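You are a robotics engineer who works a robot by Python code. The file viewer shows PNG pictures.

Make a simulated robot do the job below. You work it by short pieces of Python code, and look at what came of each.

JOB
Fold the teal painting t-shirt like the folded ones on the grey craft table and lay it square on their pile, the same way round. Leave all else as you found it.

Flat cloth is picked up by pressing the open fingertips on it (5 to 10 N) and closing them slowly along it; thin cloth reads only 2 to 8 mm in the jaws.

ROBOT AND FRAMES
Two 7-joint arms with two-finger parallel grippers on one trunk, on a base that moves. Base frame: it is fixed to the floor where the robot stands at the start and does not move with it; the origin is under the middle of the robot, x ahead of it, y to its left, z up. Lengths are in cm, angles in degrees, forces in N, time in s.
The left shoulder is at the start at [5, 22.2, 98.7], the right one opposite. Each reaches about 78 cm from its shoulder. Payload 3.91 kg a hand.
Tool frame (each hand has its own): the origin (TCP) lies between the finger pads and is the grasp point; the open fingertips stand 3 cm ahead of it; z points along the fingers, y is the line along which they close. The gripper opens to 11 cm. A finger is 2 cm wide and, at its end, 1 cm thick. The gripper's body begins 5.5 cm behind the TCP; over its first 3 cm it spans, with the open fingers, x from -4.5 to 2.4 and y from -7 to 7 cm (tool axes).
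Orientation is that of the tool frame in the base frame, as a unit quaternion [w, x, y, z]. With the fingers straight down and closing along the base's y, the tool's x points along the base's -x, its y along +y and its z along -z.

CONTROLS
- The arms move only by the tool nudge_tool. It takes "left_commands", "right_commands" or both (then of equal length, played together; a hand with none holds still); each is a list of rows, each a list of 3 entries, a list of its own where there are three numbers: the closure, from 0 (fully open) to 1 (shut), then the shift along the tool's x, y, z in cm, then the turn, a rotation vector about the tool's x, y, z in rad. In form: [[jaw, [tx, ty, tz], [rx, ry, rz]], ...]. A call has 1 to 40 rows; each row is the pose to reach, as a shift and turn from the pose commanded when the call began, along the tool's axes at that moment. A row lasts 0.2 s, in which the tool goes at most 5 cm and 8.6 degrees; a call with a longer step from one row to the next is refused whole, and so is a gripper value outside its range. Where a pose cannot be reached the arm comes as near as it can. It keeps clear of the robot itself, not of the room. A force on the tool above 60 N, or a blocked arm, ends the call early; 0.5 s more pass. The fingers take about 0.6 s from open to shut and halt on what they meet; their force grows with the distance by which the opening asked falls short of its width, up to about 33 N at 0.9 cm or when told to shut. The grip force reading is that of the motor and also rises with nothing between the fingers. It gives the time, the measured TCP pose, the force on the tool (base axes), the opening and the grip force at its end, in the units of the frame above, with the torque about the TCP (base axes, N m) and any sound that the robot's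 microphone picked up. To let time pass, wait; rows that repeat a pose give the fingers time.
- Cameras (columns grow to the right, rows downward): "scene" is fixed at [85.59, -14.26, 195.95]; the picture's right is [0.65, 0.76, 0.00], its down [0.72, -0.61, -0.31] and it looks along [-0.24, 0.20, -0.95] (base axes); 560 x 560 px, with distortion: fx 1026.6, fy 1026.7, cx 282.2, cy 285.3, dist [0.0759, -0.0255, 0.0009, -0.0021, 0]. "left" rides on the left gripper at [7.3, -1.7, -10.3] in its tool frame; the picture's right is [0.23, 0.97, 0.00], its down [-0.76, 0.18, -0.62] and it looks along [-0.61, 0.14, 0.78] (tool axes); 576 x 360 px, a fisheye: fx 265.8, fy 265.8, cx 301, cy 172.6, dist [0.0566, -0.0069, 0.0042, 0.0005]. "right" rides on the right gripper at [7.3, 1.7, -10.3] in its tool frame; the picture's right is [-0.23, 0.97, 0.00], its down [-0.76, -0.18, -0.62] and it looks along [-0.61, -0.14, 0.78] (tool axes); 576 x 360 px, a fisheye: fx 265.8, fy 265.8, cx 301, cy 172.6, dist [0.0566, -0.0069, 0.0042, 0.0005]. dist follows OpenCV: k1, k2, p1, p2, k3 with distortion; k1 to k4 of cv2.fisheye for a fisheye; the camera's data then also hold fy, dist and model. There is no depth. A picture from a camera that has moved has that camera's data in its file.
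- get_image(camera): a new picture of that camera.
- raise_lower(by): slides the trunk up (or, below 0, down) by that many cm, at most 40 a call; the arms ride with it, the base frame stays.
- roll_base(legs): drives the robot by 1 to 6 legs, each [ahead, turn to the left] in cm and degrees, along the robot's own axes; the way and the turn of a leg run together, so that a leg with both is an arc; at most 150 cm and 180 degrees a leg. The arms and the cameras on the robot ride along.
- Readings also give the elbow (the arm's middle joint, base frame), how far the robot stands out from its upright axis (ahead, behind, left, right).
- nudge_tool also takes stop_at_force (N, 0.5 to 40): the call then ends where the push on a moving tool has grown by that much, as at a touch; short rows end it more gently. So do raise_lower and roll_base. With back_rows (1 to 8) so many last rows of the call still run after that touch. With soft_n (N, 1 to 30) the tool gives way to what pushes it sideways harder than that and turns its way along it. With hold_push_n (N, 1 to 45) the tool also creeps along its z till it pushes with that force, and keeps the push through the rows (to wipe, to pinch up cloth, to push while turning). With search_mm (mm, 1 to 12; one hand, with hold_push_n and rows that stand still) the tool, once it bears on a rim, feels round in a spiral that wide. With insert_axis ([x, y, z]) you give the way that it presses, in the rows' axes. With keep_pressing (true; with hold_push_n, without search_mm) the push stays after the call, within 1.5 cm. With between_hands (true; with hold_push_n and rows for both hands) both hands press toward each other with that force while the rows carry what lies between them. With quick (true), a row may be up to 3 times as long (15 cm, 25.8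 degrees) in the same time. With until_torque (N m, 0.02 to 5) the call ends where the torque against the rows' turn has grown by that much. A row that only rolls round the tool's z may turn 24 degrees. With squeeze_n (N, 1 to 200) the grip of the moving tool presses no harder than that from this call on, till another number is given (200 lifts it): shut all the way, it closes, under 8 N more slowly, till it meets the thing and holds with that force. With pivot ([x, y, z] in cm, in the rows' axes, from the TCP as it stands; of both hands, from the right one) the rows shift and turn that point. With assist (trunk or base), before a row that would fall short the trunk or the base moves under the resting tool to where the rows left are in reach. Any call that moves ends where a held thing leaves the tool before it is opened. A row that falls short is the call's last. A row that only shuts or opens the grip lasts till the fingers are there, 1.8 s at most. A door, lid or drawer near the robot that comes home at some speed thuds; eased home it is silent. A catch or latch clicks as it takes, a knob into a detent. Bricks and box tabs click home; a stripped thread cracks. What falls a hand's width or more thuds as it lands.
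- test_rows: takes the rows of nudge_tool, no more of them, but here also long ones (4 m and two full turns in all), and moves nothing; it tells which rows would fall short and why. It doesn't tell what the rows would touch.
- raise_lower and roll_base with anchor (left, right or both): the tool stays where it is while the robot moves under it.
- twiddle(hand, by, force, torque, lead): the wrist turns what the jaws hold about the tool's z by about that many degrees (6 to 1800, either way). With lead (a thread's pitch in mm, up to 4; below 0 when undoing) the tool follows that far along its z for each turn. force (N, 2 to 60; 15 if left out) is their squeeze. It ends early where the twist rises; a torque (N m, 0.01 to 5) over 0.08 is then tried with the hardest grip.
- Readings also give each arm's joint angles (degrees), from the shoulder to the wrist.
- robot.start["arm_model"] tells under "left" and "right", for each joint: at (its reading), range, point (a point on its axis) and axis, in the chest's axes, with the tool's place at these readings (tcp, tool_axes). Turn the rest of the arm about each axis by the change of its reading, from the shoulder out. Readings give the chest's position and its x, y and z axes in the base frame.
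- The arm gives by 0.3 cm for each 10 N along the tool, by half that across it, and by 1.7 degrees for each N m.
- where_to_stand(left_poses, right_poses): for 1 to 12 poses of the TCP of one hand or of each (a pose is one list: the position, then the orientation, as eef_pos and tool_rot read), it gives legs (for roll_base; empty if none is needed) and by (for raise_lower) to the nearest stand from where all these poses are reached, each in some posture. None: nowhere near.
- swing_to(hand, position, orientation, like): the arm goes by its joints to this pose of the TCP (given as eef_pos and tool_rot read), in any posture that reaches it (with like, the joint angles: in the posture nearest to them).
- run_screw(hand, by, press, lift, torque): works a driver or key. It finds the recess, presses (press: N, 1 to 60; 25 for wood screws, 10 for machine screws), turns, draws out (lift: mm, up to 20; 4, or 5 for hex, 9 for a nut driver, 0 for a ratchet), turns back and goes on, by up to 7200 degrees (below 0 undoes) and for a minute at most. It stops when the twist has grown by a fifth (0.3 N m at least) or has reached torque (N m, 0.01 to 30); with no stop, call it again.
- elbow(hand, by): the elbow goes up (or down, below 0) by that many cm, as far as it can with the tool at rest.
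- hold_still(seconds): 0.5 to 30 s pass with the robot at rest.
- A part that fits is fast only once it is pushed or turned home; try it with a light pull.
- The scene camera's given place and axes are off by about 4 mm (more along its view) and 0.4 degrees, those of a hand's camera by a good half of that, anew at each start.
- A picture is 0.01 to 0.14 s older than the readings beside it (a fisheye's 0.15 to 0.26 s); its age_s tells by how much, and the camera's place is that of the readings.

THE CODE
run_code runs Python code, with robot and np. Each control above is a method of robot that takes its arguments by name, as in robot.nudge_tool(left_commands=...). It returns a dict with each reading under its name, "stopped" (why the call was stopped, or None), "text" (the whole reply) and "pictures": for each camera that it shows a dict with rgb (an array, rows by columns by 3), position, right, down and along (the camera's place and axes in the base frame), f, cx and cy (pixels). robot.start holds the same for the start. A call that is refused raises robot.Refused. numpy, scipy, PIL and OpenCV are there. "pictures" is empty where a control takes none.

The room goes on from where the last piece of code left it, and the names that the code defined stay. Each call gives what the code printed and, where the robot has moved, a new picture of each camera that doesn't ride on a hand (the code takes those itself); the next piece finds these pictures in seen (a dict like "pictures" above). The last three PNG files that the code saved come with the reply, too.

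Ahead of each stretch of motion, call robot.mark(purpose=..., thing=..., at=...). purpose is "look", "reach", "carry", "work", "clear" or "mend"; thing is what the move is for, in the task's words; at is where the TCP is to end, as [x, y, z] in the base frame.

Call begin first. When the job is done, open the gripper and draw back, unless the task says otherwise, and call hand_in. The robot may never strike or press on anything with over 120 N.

Request:
begin()

```text
The code runs in /workdir/runs/start0.
t: 0.0
left_eef_pos: [42.97, 22.53, 98.87]
left_tool_rot: [0.0, 0.0, 1.0, 0.0]
left_ft_force: [0.0, 0.0, 0.0]
left_torque: [0.0, 0.0, 0.0]
left_gripper_width: 11.0
left_grasp_force: 0.0
left_joint angles: [132.1, 44.9, -111.4, 94.9, 119.5, -97.4, 46.4]
left_elbow: [22.1, 41.9, 113.2]
right_eef_pos: [35.6, -18.95, 98.96]
right_tool_rot: [0.0, 0.0, 1.0, 0.0]
right_ft_force: [0.0, 0.0, 0.0]
right_torque: [0.0, 0.0, 0.0]
right_gripper_width: 11.0
right_grasp_force: 0.0
right_joint angles: [134.2, 48.2, -104.7, 111.4, -56.4, 97.4, -118.5]
right_elbow: [20.6, -43.1, 113.2]
trunk travel left (down, up): [-22.9, 25.3]
robot x, y, heading: [-0.21, 0.23, 0.0]
stands out: [48.0, 29.0, 49.0, 50.0]
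chest position: [0.0, -0.0, 98.71]
chest axes: [[1.0, 0.0, 0.0], [0.0, 1.0, 0.0], [0.0, 0.0, 1.0]]
at 0 s; pictures: scene
```

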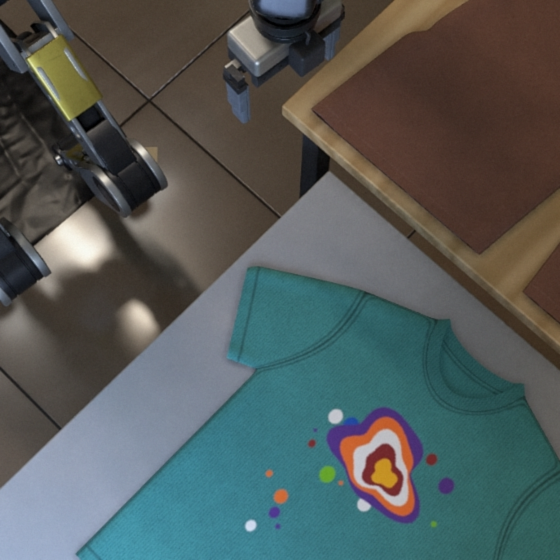

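```python
from PIL import Image
import json
print(robot.start.keys())
print(robot.start['arm_model'])
for c in ['left','right','scene']:
    r=robot.get_image(camera=c)
    p=r['pictures'][c]
    print({k:v for k,v in p.items() if k!='rgb'})
    Image.fromarray(p['rgb']).resize((p['rgb'].shape[1]*2,p['rgb'].shape[0]*2),Image.LANCZOS).save(f'{c}0.png')
    globals()['P0'+c]=p
```

```text
dict_keys(['stopped', 'text', 't', 'left_eef_pos', 'left_tool_rot', 'left_ft_force', 'left_torque', 'left_gripper_width', 'left_grasp_force', 'left_joint angles', 'left_elbow', 'right_eef_pos', 'right_tool_rot', 'right_ft_force', 'right_torque', 'right_gripper_width', 'right_grasp_force', 'right_joint angles', 'right_elbow', 'trunk travel left (down, up)', 'robot x, y, heading', 'stands out', 'chest position', 'chest axes', 'pictures', 'arm_model'])
{'left': {'at': [132.11, 44.9, -111.38, 94.94, 119.48, -97.41, 46.37], 'range': [[-66.0, 170.0], [-23.0, 147.0], [-147.0, 147.0], [2.0, 144.0], [-164.0, 164.0], [-115.0, 115.0], [-172.0, 172.0]], 'point': [[5.0, 15.78, 0.0], [5.0, 22.22, 0.0], [9.69, 28.53, 4.24], [22.1, 41.91, 14.48], [29.58, 36.59, 16.64], [42.98, 22.53, 19.16], [42.98, 22.53, 13.66]], 'axis': [[0.0, -1.0, 0.0], [-0.6706, 0.0, 0.7418], [-0.5255, -0.7058, -0.475], [0.4336, 0.2582, -0.8633], [-0.6841, 0.7179, -0.1289], [-0.724, -0.6898, 0.0001], [0.0002, 0.0, 1.0]], 'slides': [False, False, False, False, False, False, False], 'tcp': [42.97, 22.53, 0.16], 'tool_axes': [[-1.0, 0.0002, 0.0002], [0.0002, 1.0, 0.0], [-0.0002, 0.0, -1.0]]}, 'right': {'at': [134.15, 48.25, -104.72, 111.4, -56.37, 97.43, -118.46], 'range': [[-66.0, 170.0], [-23.0, 147.0], [-147.0, 147.0], [2.0, 144.0], [-164.0, 164.0], [-115.0, 115.0], [-172.0, 172.0]], 'point': [[5.0, -15.78, 0.0], [5.0, -22.22, 0.0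], [9.27, -28.88, 4.14], [20.61, -43.14, 14.45], [26.36, -36.02, 16.73], [35.61, -18.95, 19.26], [35.61, -18.95, 13.76]], 'axis': [[0.0, -1.0, 0.0], [0.6966, 0.0, -0.7175], [0.4778, -0.746, 0.4639], [-0.5377, 0.1692, 0.826], [0.4725, 0.8718, 0.129], [-0.8792, 0.4765, 0.0006], [-0.0007, 0.0, -1.0]], 'slides': [False, False, False, False, False, False, False], 'tcp': [35.6, -18.95, 0.26], 'tool_axes': [[-1.0, -0.0002, 0.0007], [-0.0002, 1.0, 0.0], [-0.0007, 0.0, -1.0]]}}
{'position': array([ 35.61,  20.95, 109.27]), 'right': array([-2.274e-01,  9.738e-01,  1.000e-04]), 'down': array([0.7616, 0.1777, 0.6233]), 'along': array([ 0.6069,  0.1418, -0.7821]), 'f': 265.8, 'cx': 301.0, 'cy': 172.6, 'fy': 265.8, 'dist': array([ 0.0566, -0.0069,  0.0042,  0.0005]), 'model': 'fisheye', 'age_s': 0.24}
{'position': array([ 28.29, -17.25, 109.21]), 'right': array([ 2.266e-01,  9.740e-01, -1.000e-04]), 'down': array([ 0.762 , -0.1772,  0.6229]), 'along': array([ 0.6067, -0.1413, -0.7823]), 'f': 265.8, 'cx': 301.0, 'cy': 172.6, 'fy': 265.8, 'dist': array([ 0.0566, -0.0069,  0.0042,  0.0005]), 'model': 'fisheye', 'age_s': 0.239}
{'position': array([ 85.59, -14.26, 195.95]), 'right': array([0.6471, 0.7624, 0.    ]), 'down': array([ 0.7246, -0.6149, -0.3113]), 'along': array([-0.2373,  0.2014, -0.9503]), 'f': 1026.6, 'cx': 282.2, 'cy': 285.3, 'fy': 1026.7, 'dist': array([ 0.0759, -0.0255,  0.0009, -0.0021,  0.    ]), 'model': 'radial', 'age_s': 0.068}
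at 0 s; pictures: left0.png, right0.png, scene0.png
```

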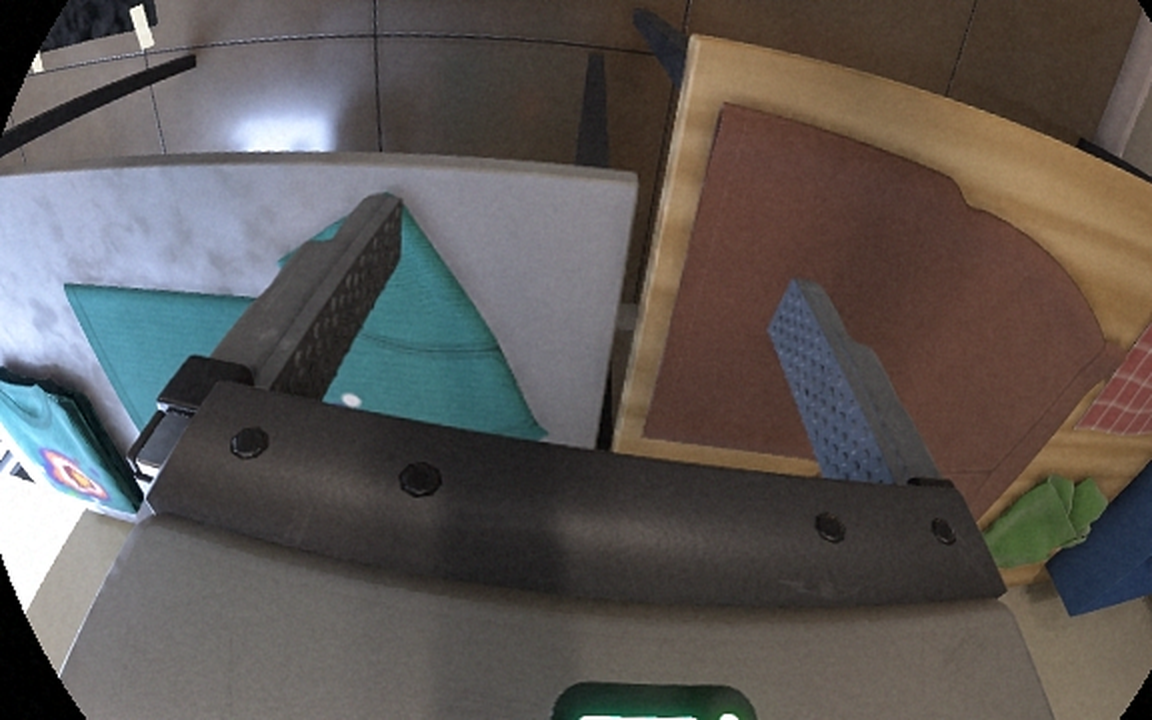

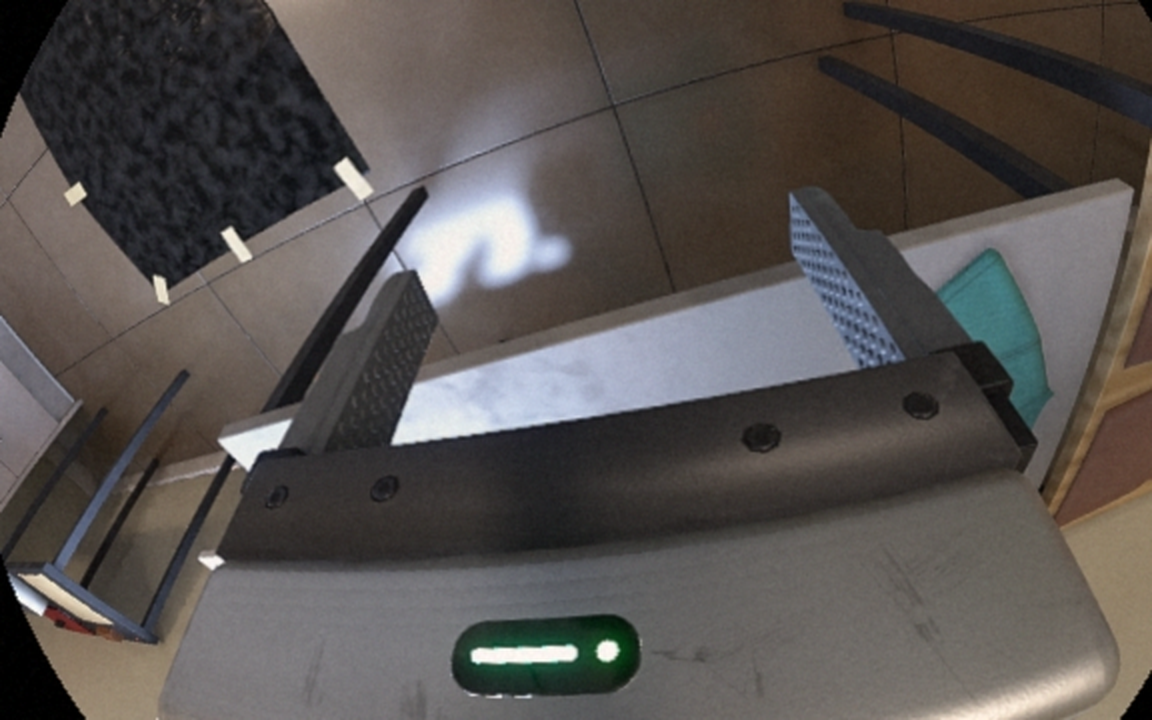

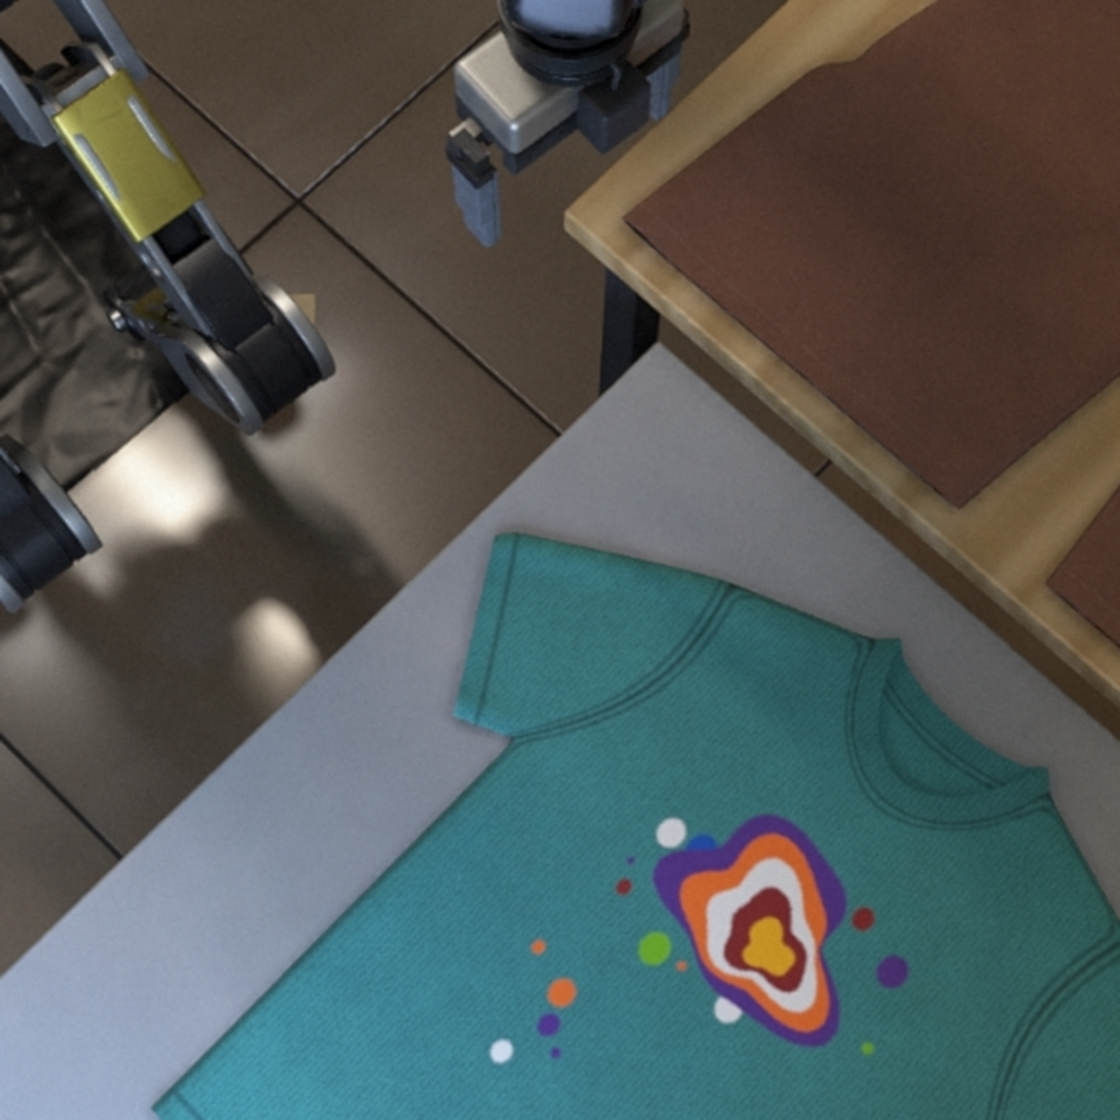

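```python
import cv2
from scipy.spatial.transform import Rotation as Rot
def Kof(p): return np.array([[p['f'],0,p['cx']],[0,p.get('fy',p['f']),p['cy']],[0,0,1.]])
def Rof(p):
    R=np.stack([p['right'],p['down'],p['along']],1)
    u,s,vt=np.linalg.svd(R); return u@vt
def ray(p,uv):
    uv=np.array(uv,float).reshape(-1,1,2)
    if p['model']=='fisheye': n=cv2.fisheye.undistortPoints(uv,Kof(p),np.array(p['dist'],float).reshape(4,1))
    else: n=cv2.undistortPoints(uv,Kof(p),np.array(p['dist'],float))
    n=n.reshape(-1,2); d=np.c_[n,np.ones(len(n))]@Rof(p).T
    return d/np.linalg.norm(d,axis=1,keepdims=True)
def onz(p,uv,z):
    d=ray(p,uv); o=np.array(p['position'])
    return o+d*((z-o[2])/d[:,2])[:,None]
def proj(p,X):
    X=np.array(X,float).reshape(-1,3); c=(X-np.array(p['position']))@Rof(p)
    if p['model']=='fisheye':
        r=np.hypot(c[:,0],c[:,1]); th=np.arctan2(r,c[:,2]); k=p['dist']
        td=th*(1+k[0]*th**2+k[1]*th**4+k[2]*th**6+k[3]*th**8)
        s=td/np.maximum(r,1e-9)
        uv=np.c_[p['f']*c[:,0]*s+p['cx'],p['fy']*c[:,1]*s+p['cy']]
        uv[th>1.6]=-1000
        return uv
    x=c[:,0]/c[:,2];y=c[:,1]/c[:,2];r2=x*x+y*y;k1,k2,p1,p2,k3=p['dist']
    f=1+k1*r2+k2*r2**2+k3*r2**3
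    xd=x*f+2*p1*x*y+p2*(r2+2*x*x); yd=y*f+p1*(r2+2*y*y)+2*p2*x*y
    uv=np.c_[p['f']*xd+p['cx'],p['fy']*yd+p['cy']]
    uv[r2>0.5]=-1000
    return uv
def tri(obs):
    A=np.zeros((3,3));b=np.zeros(3)
    L=[]
    for p,uv in obs:
        d=ray(p,uv)[0];o=np.array(p['position']);M=np.eye(3)-np.outer(d,d);A+=M;b+=M@o;L.append((M,o))
    X=np.linalg.solve(A,b)
    return X,[round(float(np.linalg.norm(M@(X-o))),2) for M,o in L]
from PIL import ImageDraw
def ortho(p,z,xr,yr,s=8,grid=10,name=None):
    # top view: up=+x, left=+y
    xs=np.arange(xr[1],xr[0],-1/s); ys=np.arange(yr[1],yr[0],-1/s)
    Y,X=np.meshgrid(ys,xs)
    uv=proj(p,np.c_[X.ravel(),Y.ravel(),np.full(X.size,z)]).astype(np.float32)
    im=cv2.remap(np.ascontiguousarray(p['rgb']),uv[:,0].reshape(X.shape),uv[:,1].reshape(X.shape),cv2.INTER_CUBIC)
    I=Image.fromarray(im)
    if grid:
        d=ImageDraw.Draw(I,'RGBA')
        for x in np.arange(np.ceil(xr[0]/grid)*grid,xr[1],grid):
            v=(xr[1]-x)*s; d.line([(0,v),(I.size[0],v)],fill=(255,255,0,70)); d.text((2,v+1),'x%g'%x,fill=(255,255,0,255))
        for y in np.arange(np.ceil(yr[0]/grid)*grid,yr[1],grid):
            u=(yr[1]-y)*s; d.line([(u,0),(u,I.size[1])],fill=(255,255,0,70)); d.text((u+2,2),'y%g'%y,fill=(255,255,0,255))
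    if name: I.save(name)
    return I
# table corner, sleeve corner, hem corner
print(tri([(P0scene,(330,171.5)),(P0left,(318,91)),(P0right,(565,96))]))
print(tri([(P0scene,(249,267)),(P0right,(495,124))]))
print(tri([(P0scene,(77,553)),(P0left,(32.5,142))]))
print(tri([(P0scene,(335.5,416)),(P0left,(175.5,200))]))
print(tri([(P0scene,(450,319)),(P0left,(274,217))]))
print('wood',tri([(P0scene,(283,107)),(P0left,(346,18))]))
print('wood mat',tri([(P0scene,(312,109)),(P0left,(361,51))]))
```

```text
(array([47.88558835, 25.93709591, 75.53185908]), [0.13, 0.23, 0.26])
(array([51.22056545,  9.53564782, 76.19624571]), [0.0, 0.0])
(array([ 65.17327335, -26.63270832,  76.82520685]), [0.22, 0.22])
(array([72.26065127,  5.6111355 , 76.68518295]), [0.28, 0.28])
(array([72.20792057, 24.10923899, 76.48618981]), [0.33, 0.33])
wood (array([37.51053984, 26.67837496, 77.03059387]), [0.01, 0.01])
wood mat (array([40.59101959, 29.1059439 , 78.15843542]), [0.16, 0.16])
at 0 s; pictures: none, as the robot has not moved
```

```python
ortho(P0scene,76.3,(35,115),(-60,40),s=10,name='o_scene.png')
ortho(P0left,76.3,(30,130),(-100,40),s=8,name='o_left.png')
Image.fromarray(P0left['rgb'][160:280,0:120]).rotate(180).resize((960,960),Image.BICUBIC).save('pile.png')
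```

```text
at 0 s; pictures: o_scene.png, o_left.png, pile.png
```

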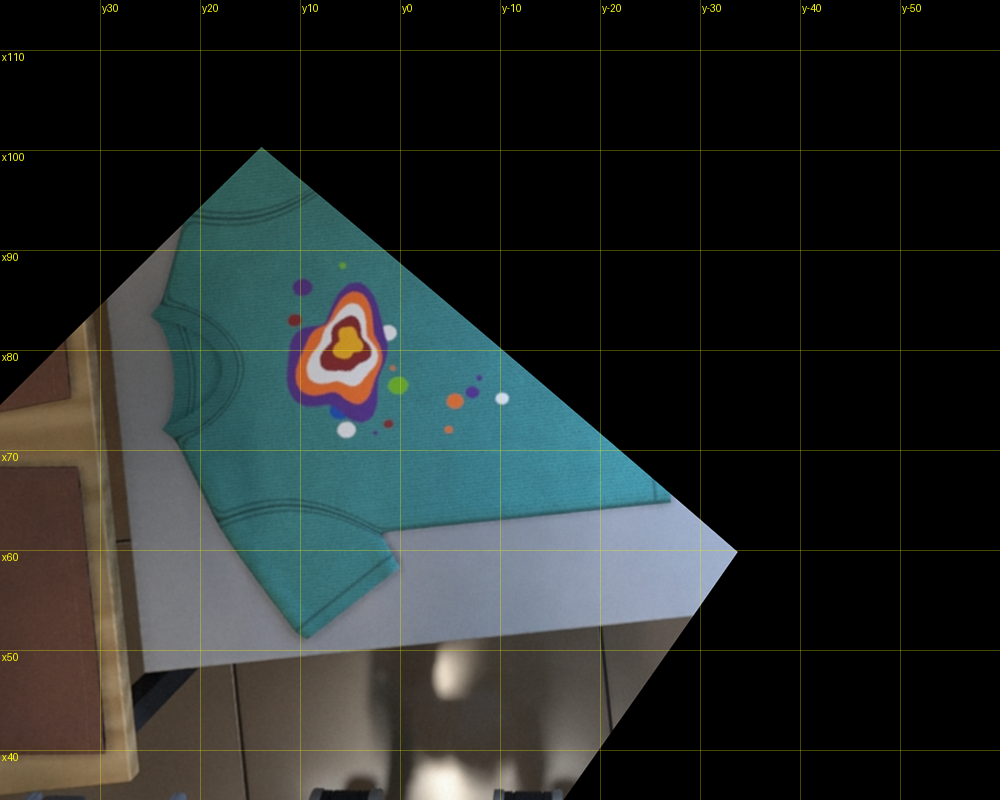

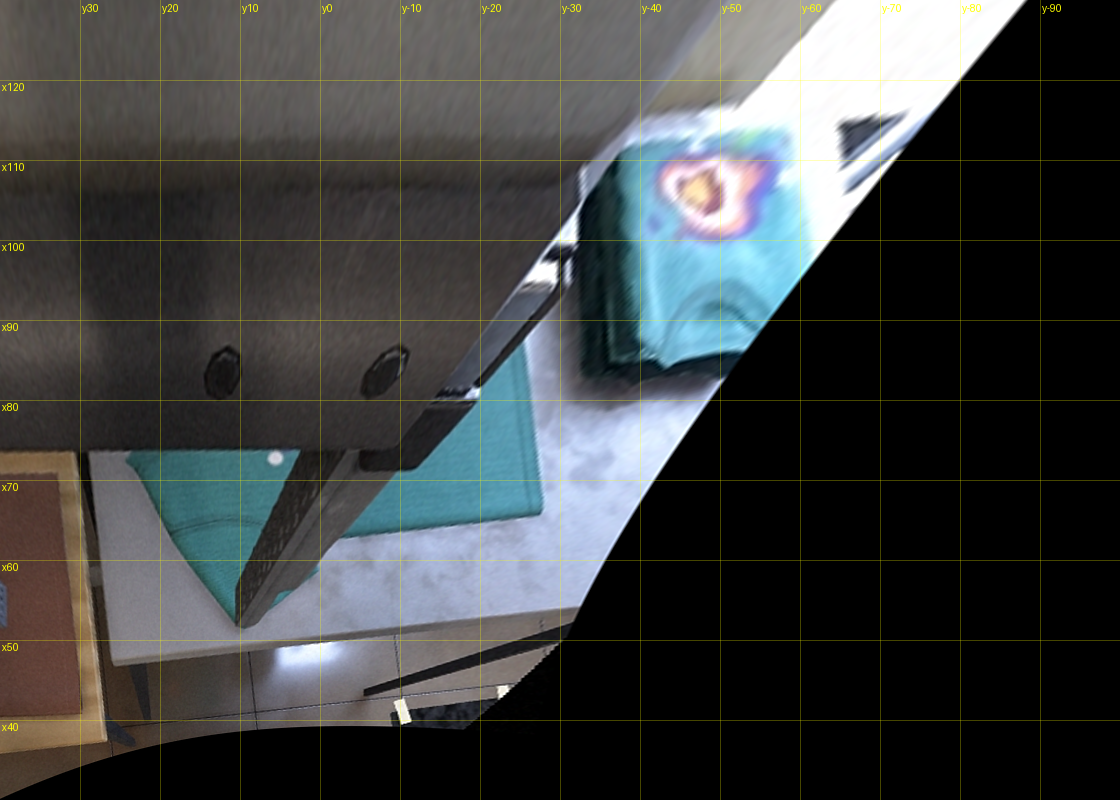

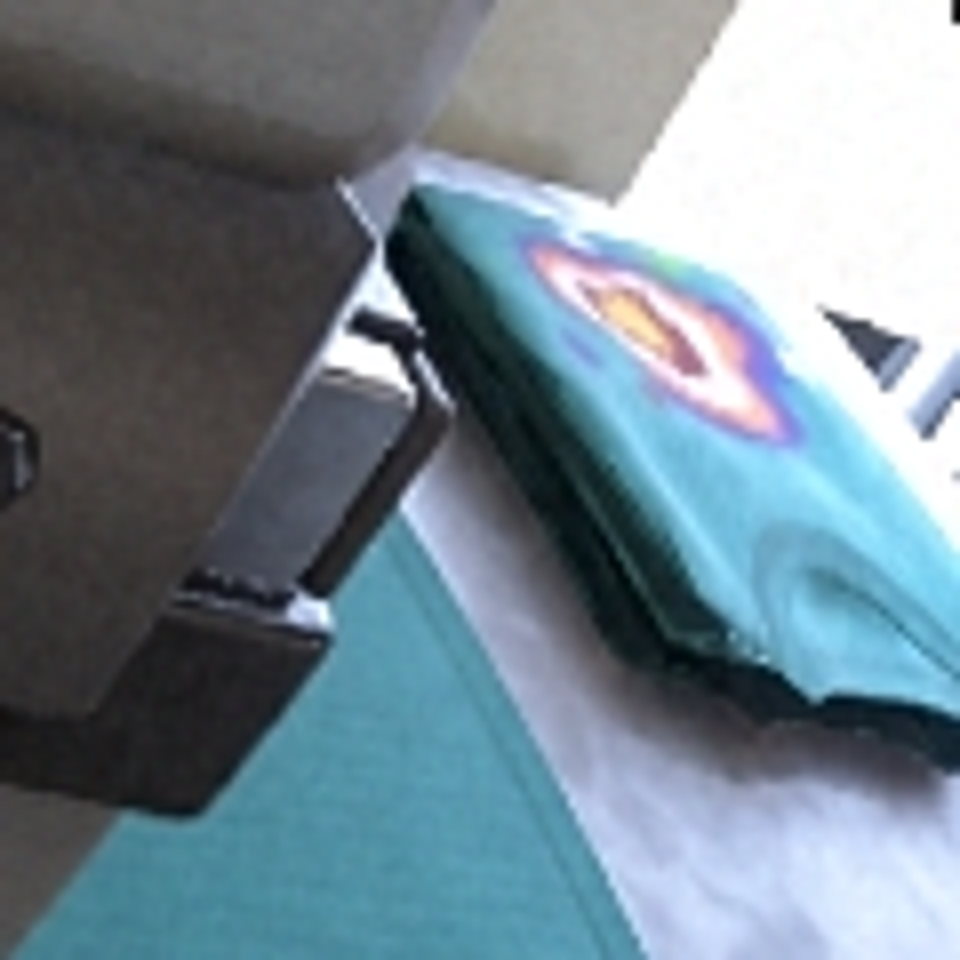

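```python
for z in (0,10,20): print('wheel',z,onz(P0scene,[(126,216),(165,185),(5,305),(50,272)],z).round(1).tolist())
print('leg feet R cam',onz(P0right,[(212,94),(411,31),(423,4)],0).round(1))
print('leg feet L cam',onz(P0left,[(97,31),(298,27),(319,6)],0).round(1))
print('table right corner',onz(P0right,[(110,219)],75.8).round(1))
print('table edge',onz(P0scene,[(330,171.5),(200,293),(0,489)],75.8).round(1))
down=[0,0,1,0]
for poses in ([[90,-25,79]+down],[[107,-36,84]+down],[[107,-55,84]+down]):
    r=robot.where_to_stand(right_poses=poses); print(r['text'])
r=robot.where_to_stand(left_poses=[[89,22,79]+down,[66,22,79]+down],right_poses=[[93,-24,79]+down,[70,-24,79]+down]); print(r['text'])
```

```text
wheel 0 [[4.6, 12.6, 0.0], [4.3, 22.9, 0.0], [4.2, -17.3, 0.0], [4.4, -6.4, 0.0]]
wheel 10 [[8.7, 11.2, 10.0], [8.4, 21.0, 10.0], [8.4, -17.1, 10.0], [8.5, -6.8, 10.0]]
wheel 20 [[12.8, 9.8, 20.0], [12.6, 19.1, 20.0], [12.5, -17.0, 20.0], [12.6, -7.2, 20.0]]
leg feet R cam [[ 60.4 -65.4   0. ]
 [ 51.6  23.1   0. ]
 [ 41.   29.2   0. ]]
leg feet L cam [[ 62.2 -66.7   0. ]
 [ 50.2  23.2   0. ]
 [ 40.2  29.    0. ]]
table right corner [[ 57.5 -68.7  75.8]]
table edge [[ 47.9  25.8  75.8]
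 [ 49.8   2.9  75.8]
 [ 53.4 -29.3  75.8]]
legs: [[0.0, -11.3], [38.24, 0.0], [0.0, 11.3]]
by: 0.0
legs: [[0.0, -45.0], [42.43, 0.0], [0.0, 105.0]]
by: 0.0
legs: [[0.0, -56.3], [54.08, 0.0], [0.0, 116.3]]
by: 0.0
legs: [[0.0, -11.3], [38.24, 0.0], [0.0, 11.3]]
by: 0.0
at 0 s; pictures: scene
```

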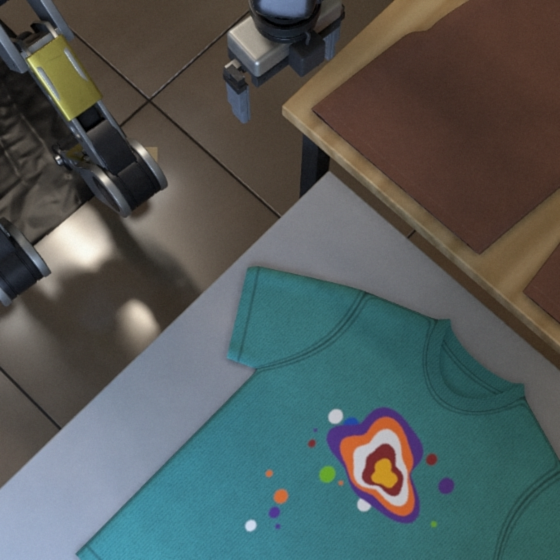

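```python
from scipy.optimize import fsolve
TH=np.radians(5.7); U=np.array([np.cos(TH),np.sin(TH),0]); V=np.array([-np.sin(TH),np.cos(TH),0]); Z=np.array([0,0,1.]); C0=np.array([47.9,25.8,0])
def W(u,v,z): return C0+u*U+v*V+z*Z
def T(X):
    X=np.array(X,float)-C0; return np.stack([X@U,X@V,X@Z],-1)
def arcs(s,legs):
    x,y,h=s; h=np.radians(h)
    for d,a in legs:
        a=np.radians(a)
        if abs(a)<1e-6: x+=d*np.cos(h); y+=d*np.sin(h)
        else: x+=d/a*(np.sin(h+a)-np.sin(h)); y+=-d/a*(np.cos(h+a)-np.cos(h))
        h+=a
    return np.array([x,y,np.degrees(h)])
s0=robot.start['robot x, y, heading']; g=W(-23,-31,0); print(g)
f=lambda q:(arcs(s0,[[q[0],q[1]],[q[0],5.7-q[1]]])[:2]-g[:2])
q=fsolve(f,[15,-30]); legs=[[float(q[0]),float(q[1])],[float(q[0]),float(5.7-q[1])]]; print(legs)
robot.mark(purpose='reach',thing='teal painting t-shirt',at=[68,20,99])
r=robot.roll_base(legs=legs); print(r['text']); last=r
```

```text
[28.09263413 -7.33107691  0.        ]
[[14.892119870605166, -32.75725226188667], [14.892119870605166, 38.45725226188667]]
t: 3.8
left_eef_pos: [69.04, 19.61, 98.89]
left_tool_rot: [0.0, -0.053, 0.999, 0.0]
left_ft_force: [0.1, 1.6, 0.3]
left_torque: [-0.25, 0.1, -0.21]
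left_gripper_width: 11.0
left_grasp_force: 0.1
left_joint angles: [132.1, 45.0, -111.3, 95.0, 119.5, -97.4, 46.5]
left_elbow: [46.3, 36.7, 113.2]
right_eef_pos: [66.16, -22.4, 98.95]
right_tool_rot: [-0.001, -0.053, 0.999, 0.0]
right_ft_force: [3.2, -0.8, 0.4]
right_torque: [-0.05, 0.42, -0.08]
right_gripper_width: 11.0
right_grasp_force: 0.0
right_joint angles: [134.0, 48.3, -104.6, 111.5, -56.4, 97.5, -118.3]
right_elbow: [53.9, -48.0, 113.1]
trunk travel left (down, up): [-22.9, 25.3]
robot x, y, heading: [28.49, -7.53, 6.4]
stands out: [48.0, 29.0, 49.0, 50.0]
chest position: [28.76, -7.37, 98.72]
chest axes: [[0.9942, 0.1071, 0.0003], [-0.1071, 0.9942, 0.0002], [-0.0002, -0.0002, 1.0]]
at 4 s; pictures: scene
```

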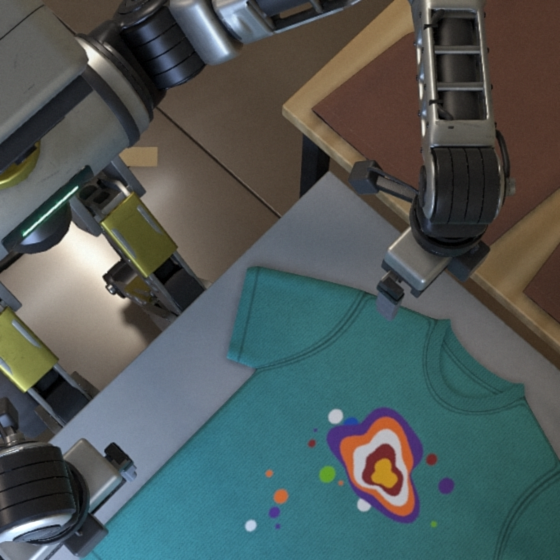

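```python
def snap(c,name=None,scale=2,rot=True):
    p=robot.get_image(camera=c)['pictures'][c]
    if name:
        I=Image.fromarray(p['rgb']).resize((p['rgb'].shape[1]*scale,p['rgb'].shape[0]*scale),Image.LANCZOS)
        I.save(name)
    return p
def orthoT(p,z,ur,vr,s=10,grid=10,name=None,gamma=1.0):
    us=np.arange(ur[1],ur[0],-1/s); vs=np.arange(vr[1],vr[0],-1/s)
    Vv,Uu=np.meshgrid(vs,us)
    X=C0+Uu.reshape(-1,1)*U+Vv.reshape(-1,1)*V+z*Z
    uv=proj(p,X).astype(np.float32)
    im=cv2.remap(np.ascontiguousarray(p['rgb']),uv[:,0].reshape(Uu.shape),uv[:,1].reshape(Uu.shape),cv2.INTER_CUBIC)
    if gamma!=1: im=(255*(im/255.)**gamma).astype(np.uint8)
    I=Image.fromarray(im)
    if grid:
        d=ImageDraw.Draw(I,'RGBA')
        for x in np.arange(np.ceil(ur[0]/grid)*grid,ur[1],grid):
            v=(ur[1]-x)*s; d.line([(0,v),(I.size[0],v)],fill=(255,255,0,80)); d.text((2,v+1),'u%g'%x,fill=(255,0,0,255))
        for y in np.arange(np.ceil(vr[0]/grid)*grid,vr[1],grid):
            u=(vr[1]-y)*s; d.line([(u,0),(u,I.size[1])],fill=(255,255,0,80)); d.text((u+2,2),'v%g'%y,fill=(255,0,0,255))
    if name: I.save(name)
    return I
P1l=snap('left','l.png'); P1r=snap('right','r.png'); P1s=seen['scene']
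orthoT(P0scene,76.3,(-5,65),(-70,5),s=12,grid=5,name='o.png')
```

```text
at 4 s; pictures: l.png, r.png, o.png
```

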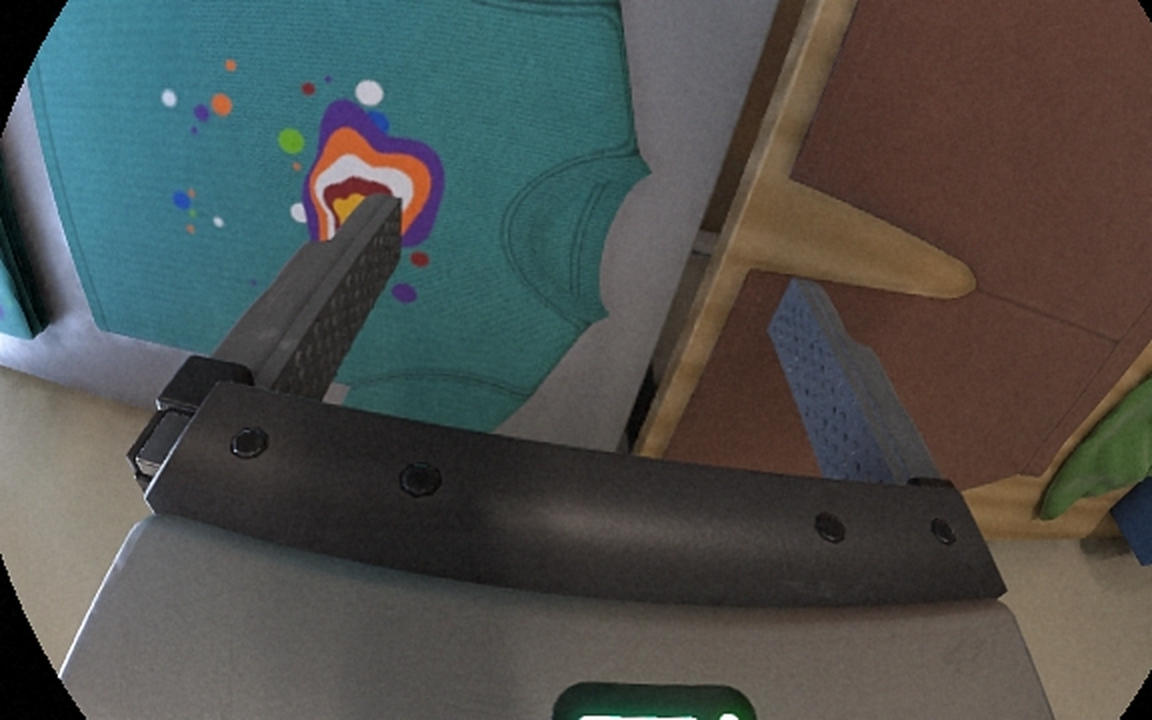

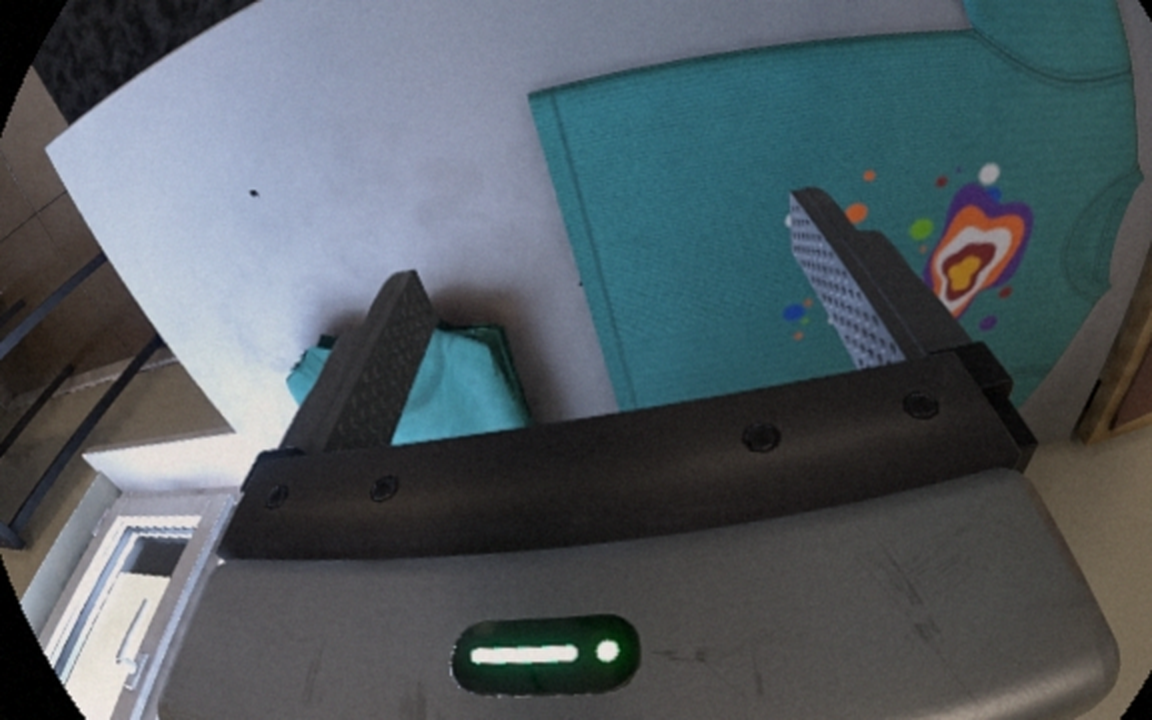

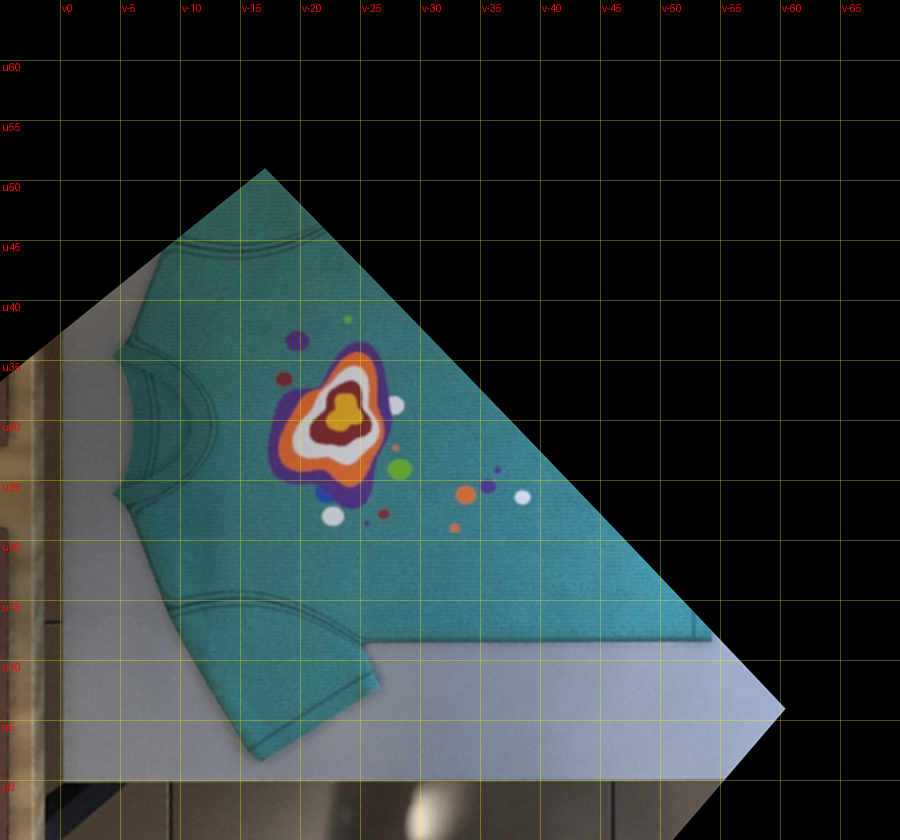

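```python
from scipy.spatial.transform import Slerp
def q2R(q): return Rot.from_quat([q[1],q[2],q[3],q[0]])
def R2q(R): x,y,z,w=R.as_quat(); return [float(w),float(x),float(y),float(z)]
RD=Rot.from_matrix(np.stack([-U,V,-Z],1))
def ori(yaw=0,fw=0,lf=0):
    return Rot.from_rotvec(U*np.radians(lf))*Rot.from_rotvec(-V*np.radians(fw))*Rot.from_rotvec(Z*np.radians(yaw))*RD
cmd={}; JAW={'left':0.0,'right':0.0}
def sync(r,hands=('left','right')):
    for h in hands: cmd[h]=(np.array(r[h+'_eef_pos'],float),q2R(r[h+'_tool_rot']))
sync(last)
def brief(r):
    print('t',r['t'],'stopped',r['stopped'])
    for h in ('left','right'):
        print(h,'uvz',T(r[h+'_eef_pos']).round(2),'F',r[h+'_ft_force'],'w',r[h+'_gripper_width'],'g',r[h+'_grasp_force'],'q',r[h+'_joint angles'],'elb',T(r[h+'_elbow']).round(0))
    for l in r['text'].split('\n'):
        if not (l.startswith(('left_','right_','t:','chest','trunk','robot x','stands'))): print('  >',l)
def torows(h,seq):
    p0,R0=cmd[h]; rows=[]
    for p,R,j in seq:
        rows.append([float(np.clip(j,0,1)),[float(a) for a in R0.inv().apply(np.array(p)-p0)],[float(a) for a in (R0.inv()*R).as_rotvec()]])
    return rows
from scipy.interpolate import PchipInterpolator
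def plan(way,vmax=3.5,wmax=7.0,ease=True,nmin=2):
    # way: {hand:[(pos,Rot,jaw),...]} same number of waypoints; smooth path through them
    hs=list(way); n=len(way[hs[0]])
    pts={h:[(cmd[h][0],cmd[h][1],JAW[h])]+list(way[h]) for h in hs}
    d=[max(max(np.linalg.norm(np.array(pts[h][i+1][0])-pts[h][i][0])/vmax,np.degrees((pts[h][i][1].inv()*pts[h][i+1][1]).magnitude())/wmax,0.3) for h in hs) for i in range(n)]
    s=np.r_[0,np.cumsum(d)]
    N=max(nmin,int(np.ceil(s[-1]+(2 if ease else 0))))
    while True:
        t=np.arange(1,N+1)/N
        if ease and N>4:
            w=np.minimum(1,np.minimum(np.arange(1,N+1),np.arange(N,0,-1))/2.6); t=np.cumsum(w)/w.sum()
        ss=np.clip(t*s[-1],0,s[-1]); out={}; ok=True
        for h in hs:
            P=np.array([a[0] for a in pts[h]])
            pp=PchipInterpolator(s,T(P))(ss); pp=C0+pp[:,:1]*U+pp[:,1:2]*V+pp[:,2:]*Z
            RR=Slerp(s,Rot.concatenate([a[1] for a in pts[h]]))(ss)
            jj=np.interp(ss,s,[a[2] for a in pts[h]])
            out[h]=[(pp[i],RR[i],jj[i]) for i in range(N)]
            al=[pts[h][0]]+out[h]
            for a,b in zip(al[:-1],al[1:]):
                if np.linalg.norm(b[0]-a[0])>4.85 or np.degrees((a[1].inv()*b[1]).magnitude())>8.4: ok=False
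        if ok: return out
        N+=1
def test(seqs):
    r=robot.test_rows(**{h+'_commands':torows(h,s) for h,s in seqs.items()}); print(len(list(seqs.values())[0]),'rows:',r['text']); return r
def run(seqs,quiet=False,**kw):
    global last
    r=robot.nudge_tool(**{h+'_commands':torows(h,s) for h,s in seqs.items()},**kw); last=r
    for h,s in seqs.items():
        JAW[h]=s[-1][2]
        if r['stopped'] or kw.get('hold_push_n') or np.linalg.norm(np.array(r[h+'_eef_pos'])-s[-1][0])>0.6: sync(r,[h])
        else: cmd[h]=(np.array(s[-1][0]),s[-1][1])
    if not quiet: brief(r)
    return r
def mark(p,thing,at): robot.mark(purpose=p,thing=thing,at=[round(float(a),1) for a in at])
tgt=W(30,-69,104)
sq=plan({'right':[(tgt,ori(0,10),0)]}); test(sq)
```

```text
10 rows: every row is in reach
at 4 s; pictures: scene
```

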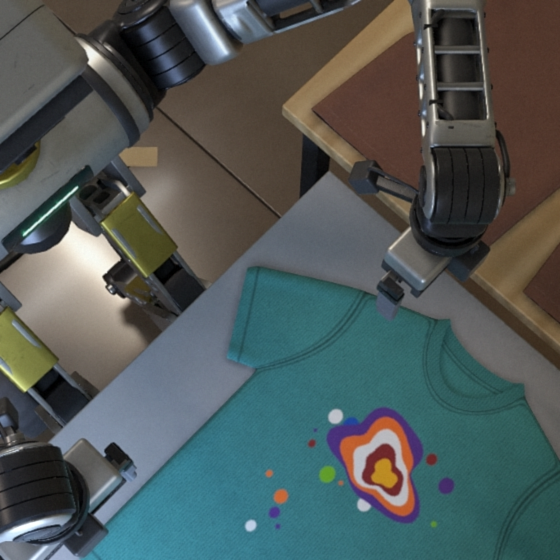

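```python
mark('look','pile of folded t-shirts',tgt)
run(sq)
P2r=snap('right','r.png')
orthoT(P2r,80.5,(20,65),(-95,-50),s=20,grid=5,name='o.png')
```

```text
t 6.2 stopped None
left uvz [20.44 -8.23 98.87] F [-0.3, 1.0, 0.0] w 11.0 g 0.1 q [132.1, 45.0, -111.3, 95.1, 119.4, -97.4, 46.5] elb [ -1.  11. 113.]
right uvz [ 30.07 -69.01 103.97] F [1.9, 1.5, 0.6] w 11.0 g 0.0 q [127.4, 46.9, -106.7, 61.0, -75.7, 102.3, -166.8] elb [  1. -74. 111.]
  > right joints allow a turn about the tool's z of: [340.0, 0.0]
at 6 s; pictures: scene, r.png, o.png
```

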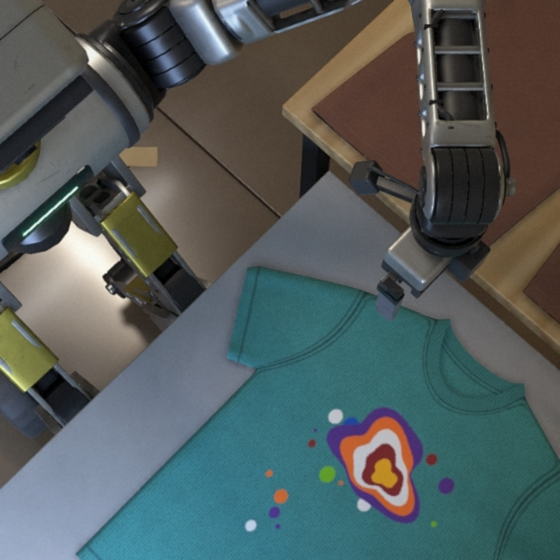

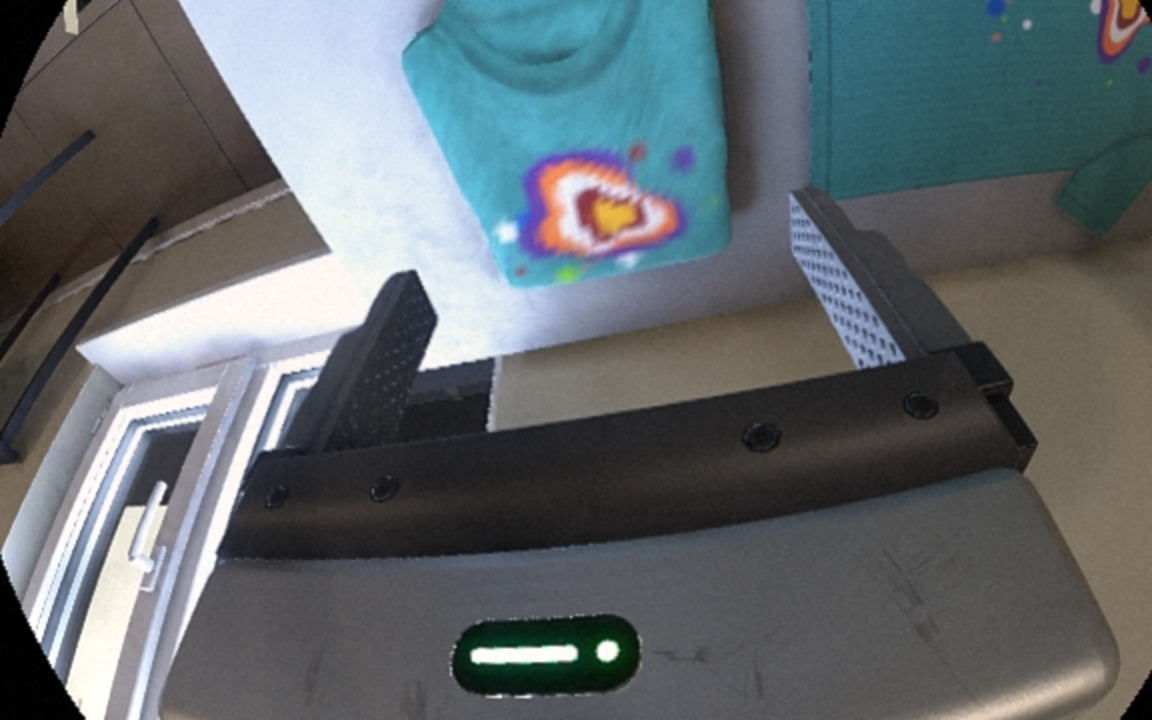

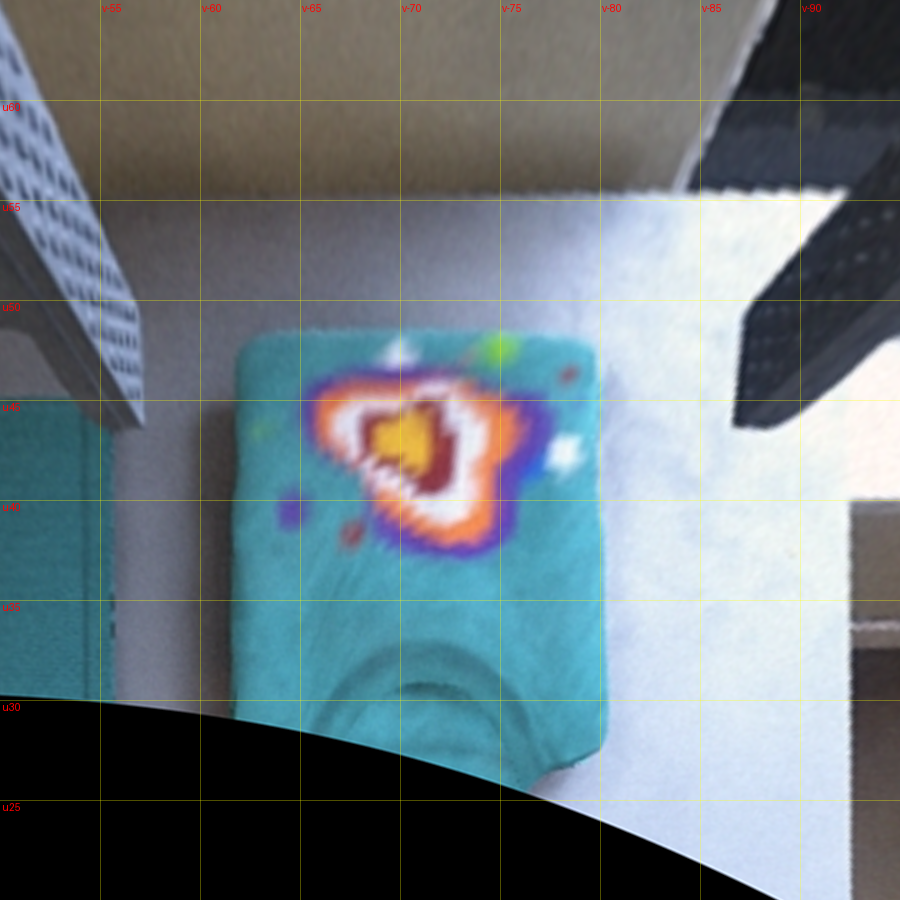

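```python
def pix(p,u,v,z): return proj(p,W(u,v,z))[0]
def pixb(p,x,y,z): return proj(p,[x,y,z])[0]
X,e=tri([(P2r,pix(P2r,39.5,-64.6,80.5)),(P0left,pixb(P0left,102.3,-41.9,76.3))]); print('purple',T(X),e)
X,e=tri([(P2r,pix(P2r,43,-70,80.5)),(P0left,pixb(P0left,105.8,-47.7,76.3))]); print('yellow',T(X),e)
X,e=tri([(P2r,pix(P2r,47.6,-74.9,80.5)),(P0left,pixb(P0left,112.5,-53.2,76.3))]); print('green',T(X),e)
X,e=tri([(P2r,(202,27)),(P1r,(143.5,191))]); print('near right corner',T(X),e)
# shirt dots
X,e=tri([(P1l,(184.5,46.3)),(P1r,(494.5,86.7)),(P0scene,(335.5,416))]); print('white',T(X),e)
X,e=tri([(P1l,(145.5,70)),(P1r,(460.5,114.7)),(P0scene,(327,474))]); print('green',T(X),e)
X,e=tri([(P1l,(202,146.5)),(P1r,(494,161.5)),(P0scene,(446,485.5))]); print('purple',T(X),e)
X,e=tri([(P1l,(91,100)),(P1r,(397,156.5)),(P2r,(498,3))]); print('blue',T(X),e)
X,e=tri([(P1r,(264,48)),(P0scene,(77,553))]); print('hem near',T(X),e)
X,e=tri([(P1l,(49,165)),(P2r,(405,101))]); print('hem far',T(X),e)
print('far sleeve',T(onz(P2r,[(550,117),(528,101),(538,85)],76.3)).round(1))
a=orthoT(P1r,79.5,(15,55),(-90,-50),s=16,grid=5); b=orthoT(P2r,79.5,(15,55),(-90,-50),s=16,grid=5); c=orthoT(P0left,79.5,(15,55),(-90,-50),s=16,grid=5)
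I=Image.new('RGB',(1920,640)); I.paste(a,(0,0)); I.paste(b,(640,0)); I.paste(c,(1280,0)); I.save('o.png')
Image.fromarray(P1r['rgb'][140:230,130:290]).resize((1280,720),Image.BICUBIC).save('c1.png')
Image.fromarray(P1l['rgb'][50:190,0:70]).resize((490,980),Image.BICUBIC).point(lambda x:255*(x/255)**0.6).save('c2.png')
```

```text
purple [ 39.91608386 -64.46158932  80.19776758] [0.24, 0.24]
yellow [ 43.07211839 -70.0728815   80.19636682] [0.12, 0.12]
green [ 47.77519492 -74.9103458   80.37487189] [0.06, 0.06]
near right corner [ 27.82470781 -80.6704956   78.84696022] [0.29, 0.29]
white [ 22.12174879 -22.68033176  76.45226316] [0.15, 0.1, 0.06]
green [ 26.01707373 -28.29103748  76.52069582] [0.16, 0.1, 0.07]
purple [ 36.75145833 -19.64866154  76.48883791] [0.3, 0.17, 0.16]
blue [ 32.0048156  -38.62458964  76.42276862] [0.19, 0.31, 0.14]
hem near [ 11.74672897 -53.99837752  76.53390791] [0.04, 0.04]
hem far [ 47.91889027 -54.07360174  76.9390868 ] [0.26, 0.26]
far sleeve [[ 57.6 -16.7  76.3]
 [ 52.1 -26.   76.3]
 [ 48.3 -24.7  76.3]]
at 6 s; pictures: o.png, c1.png, c2.png
```

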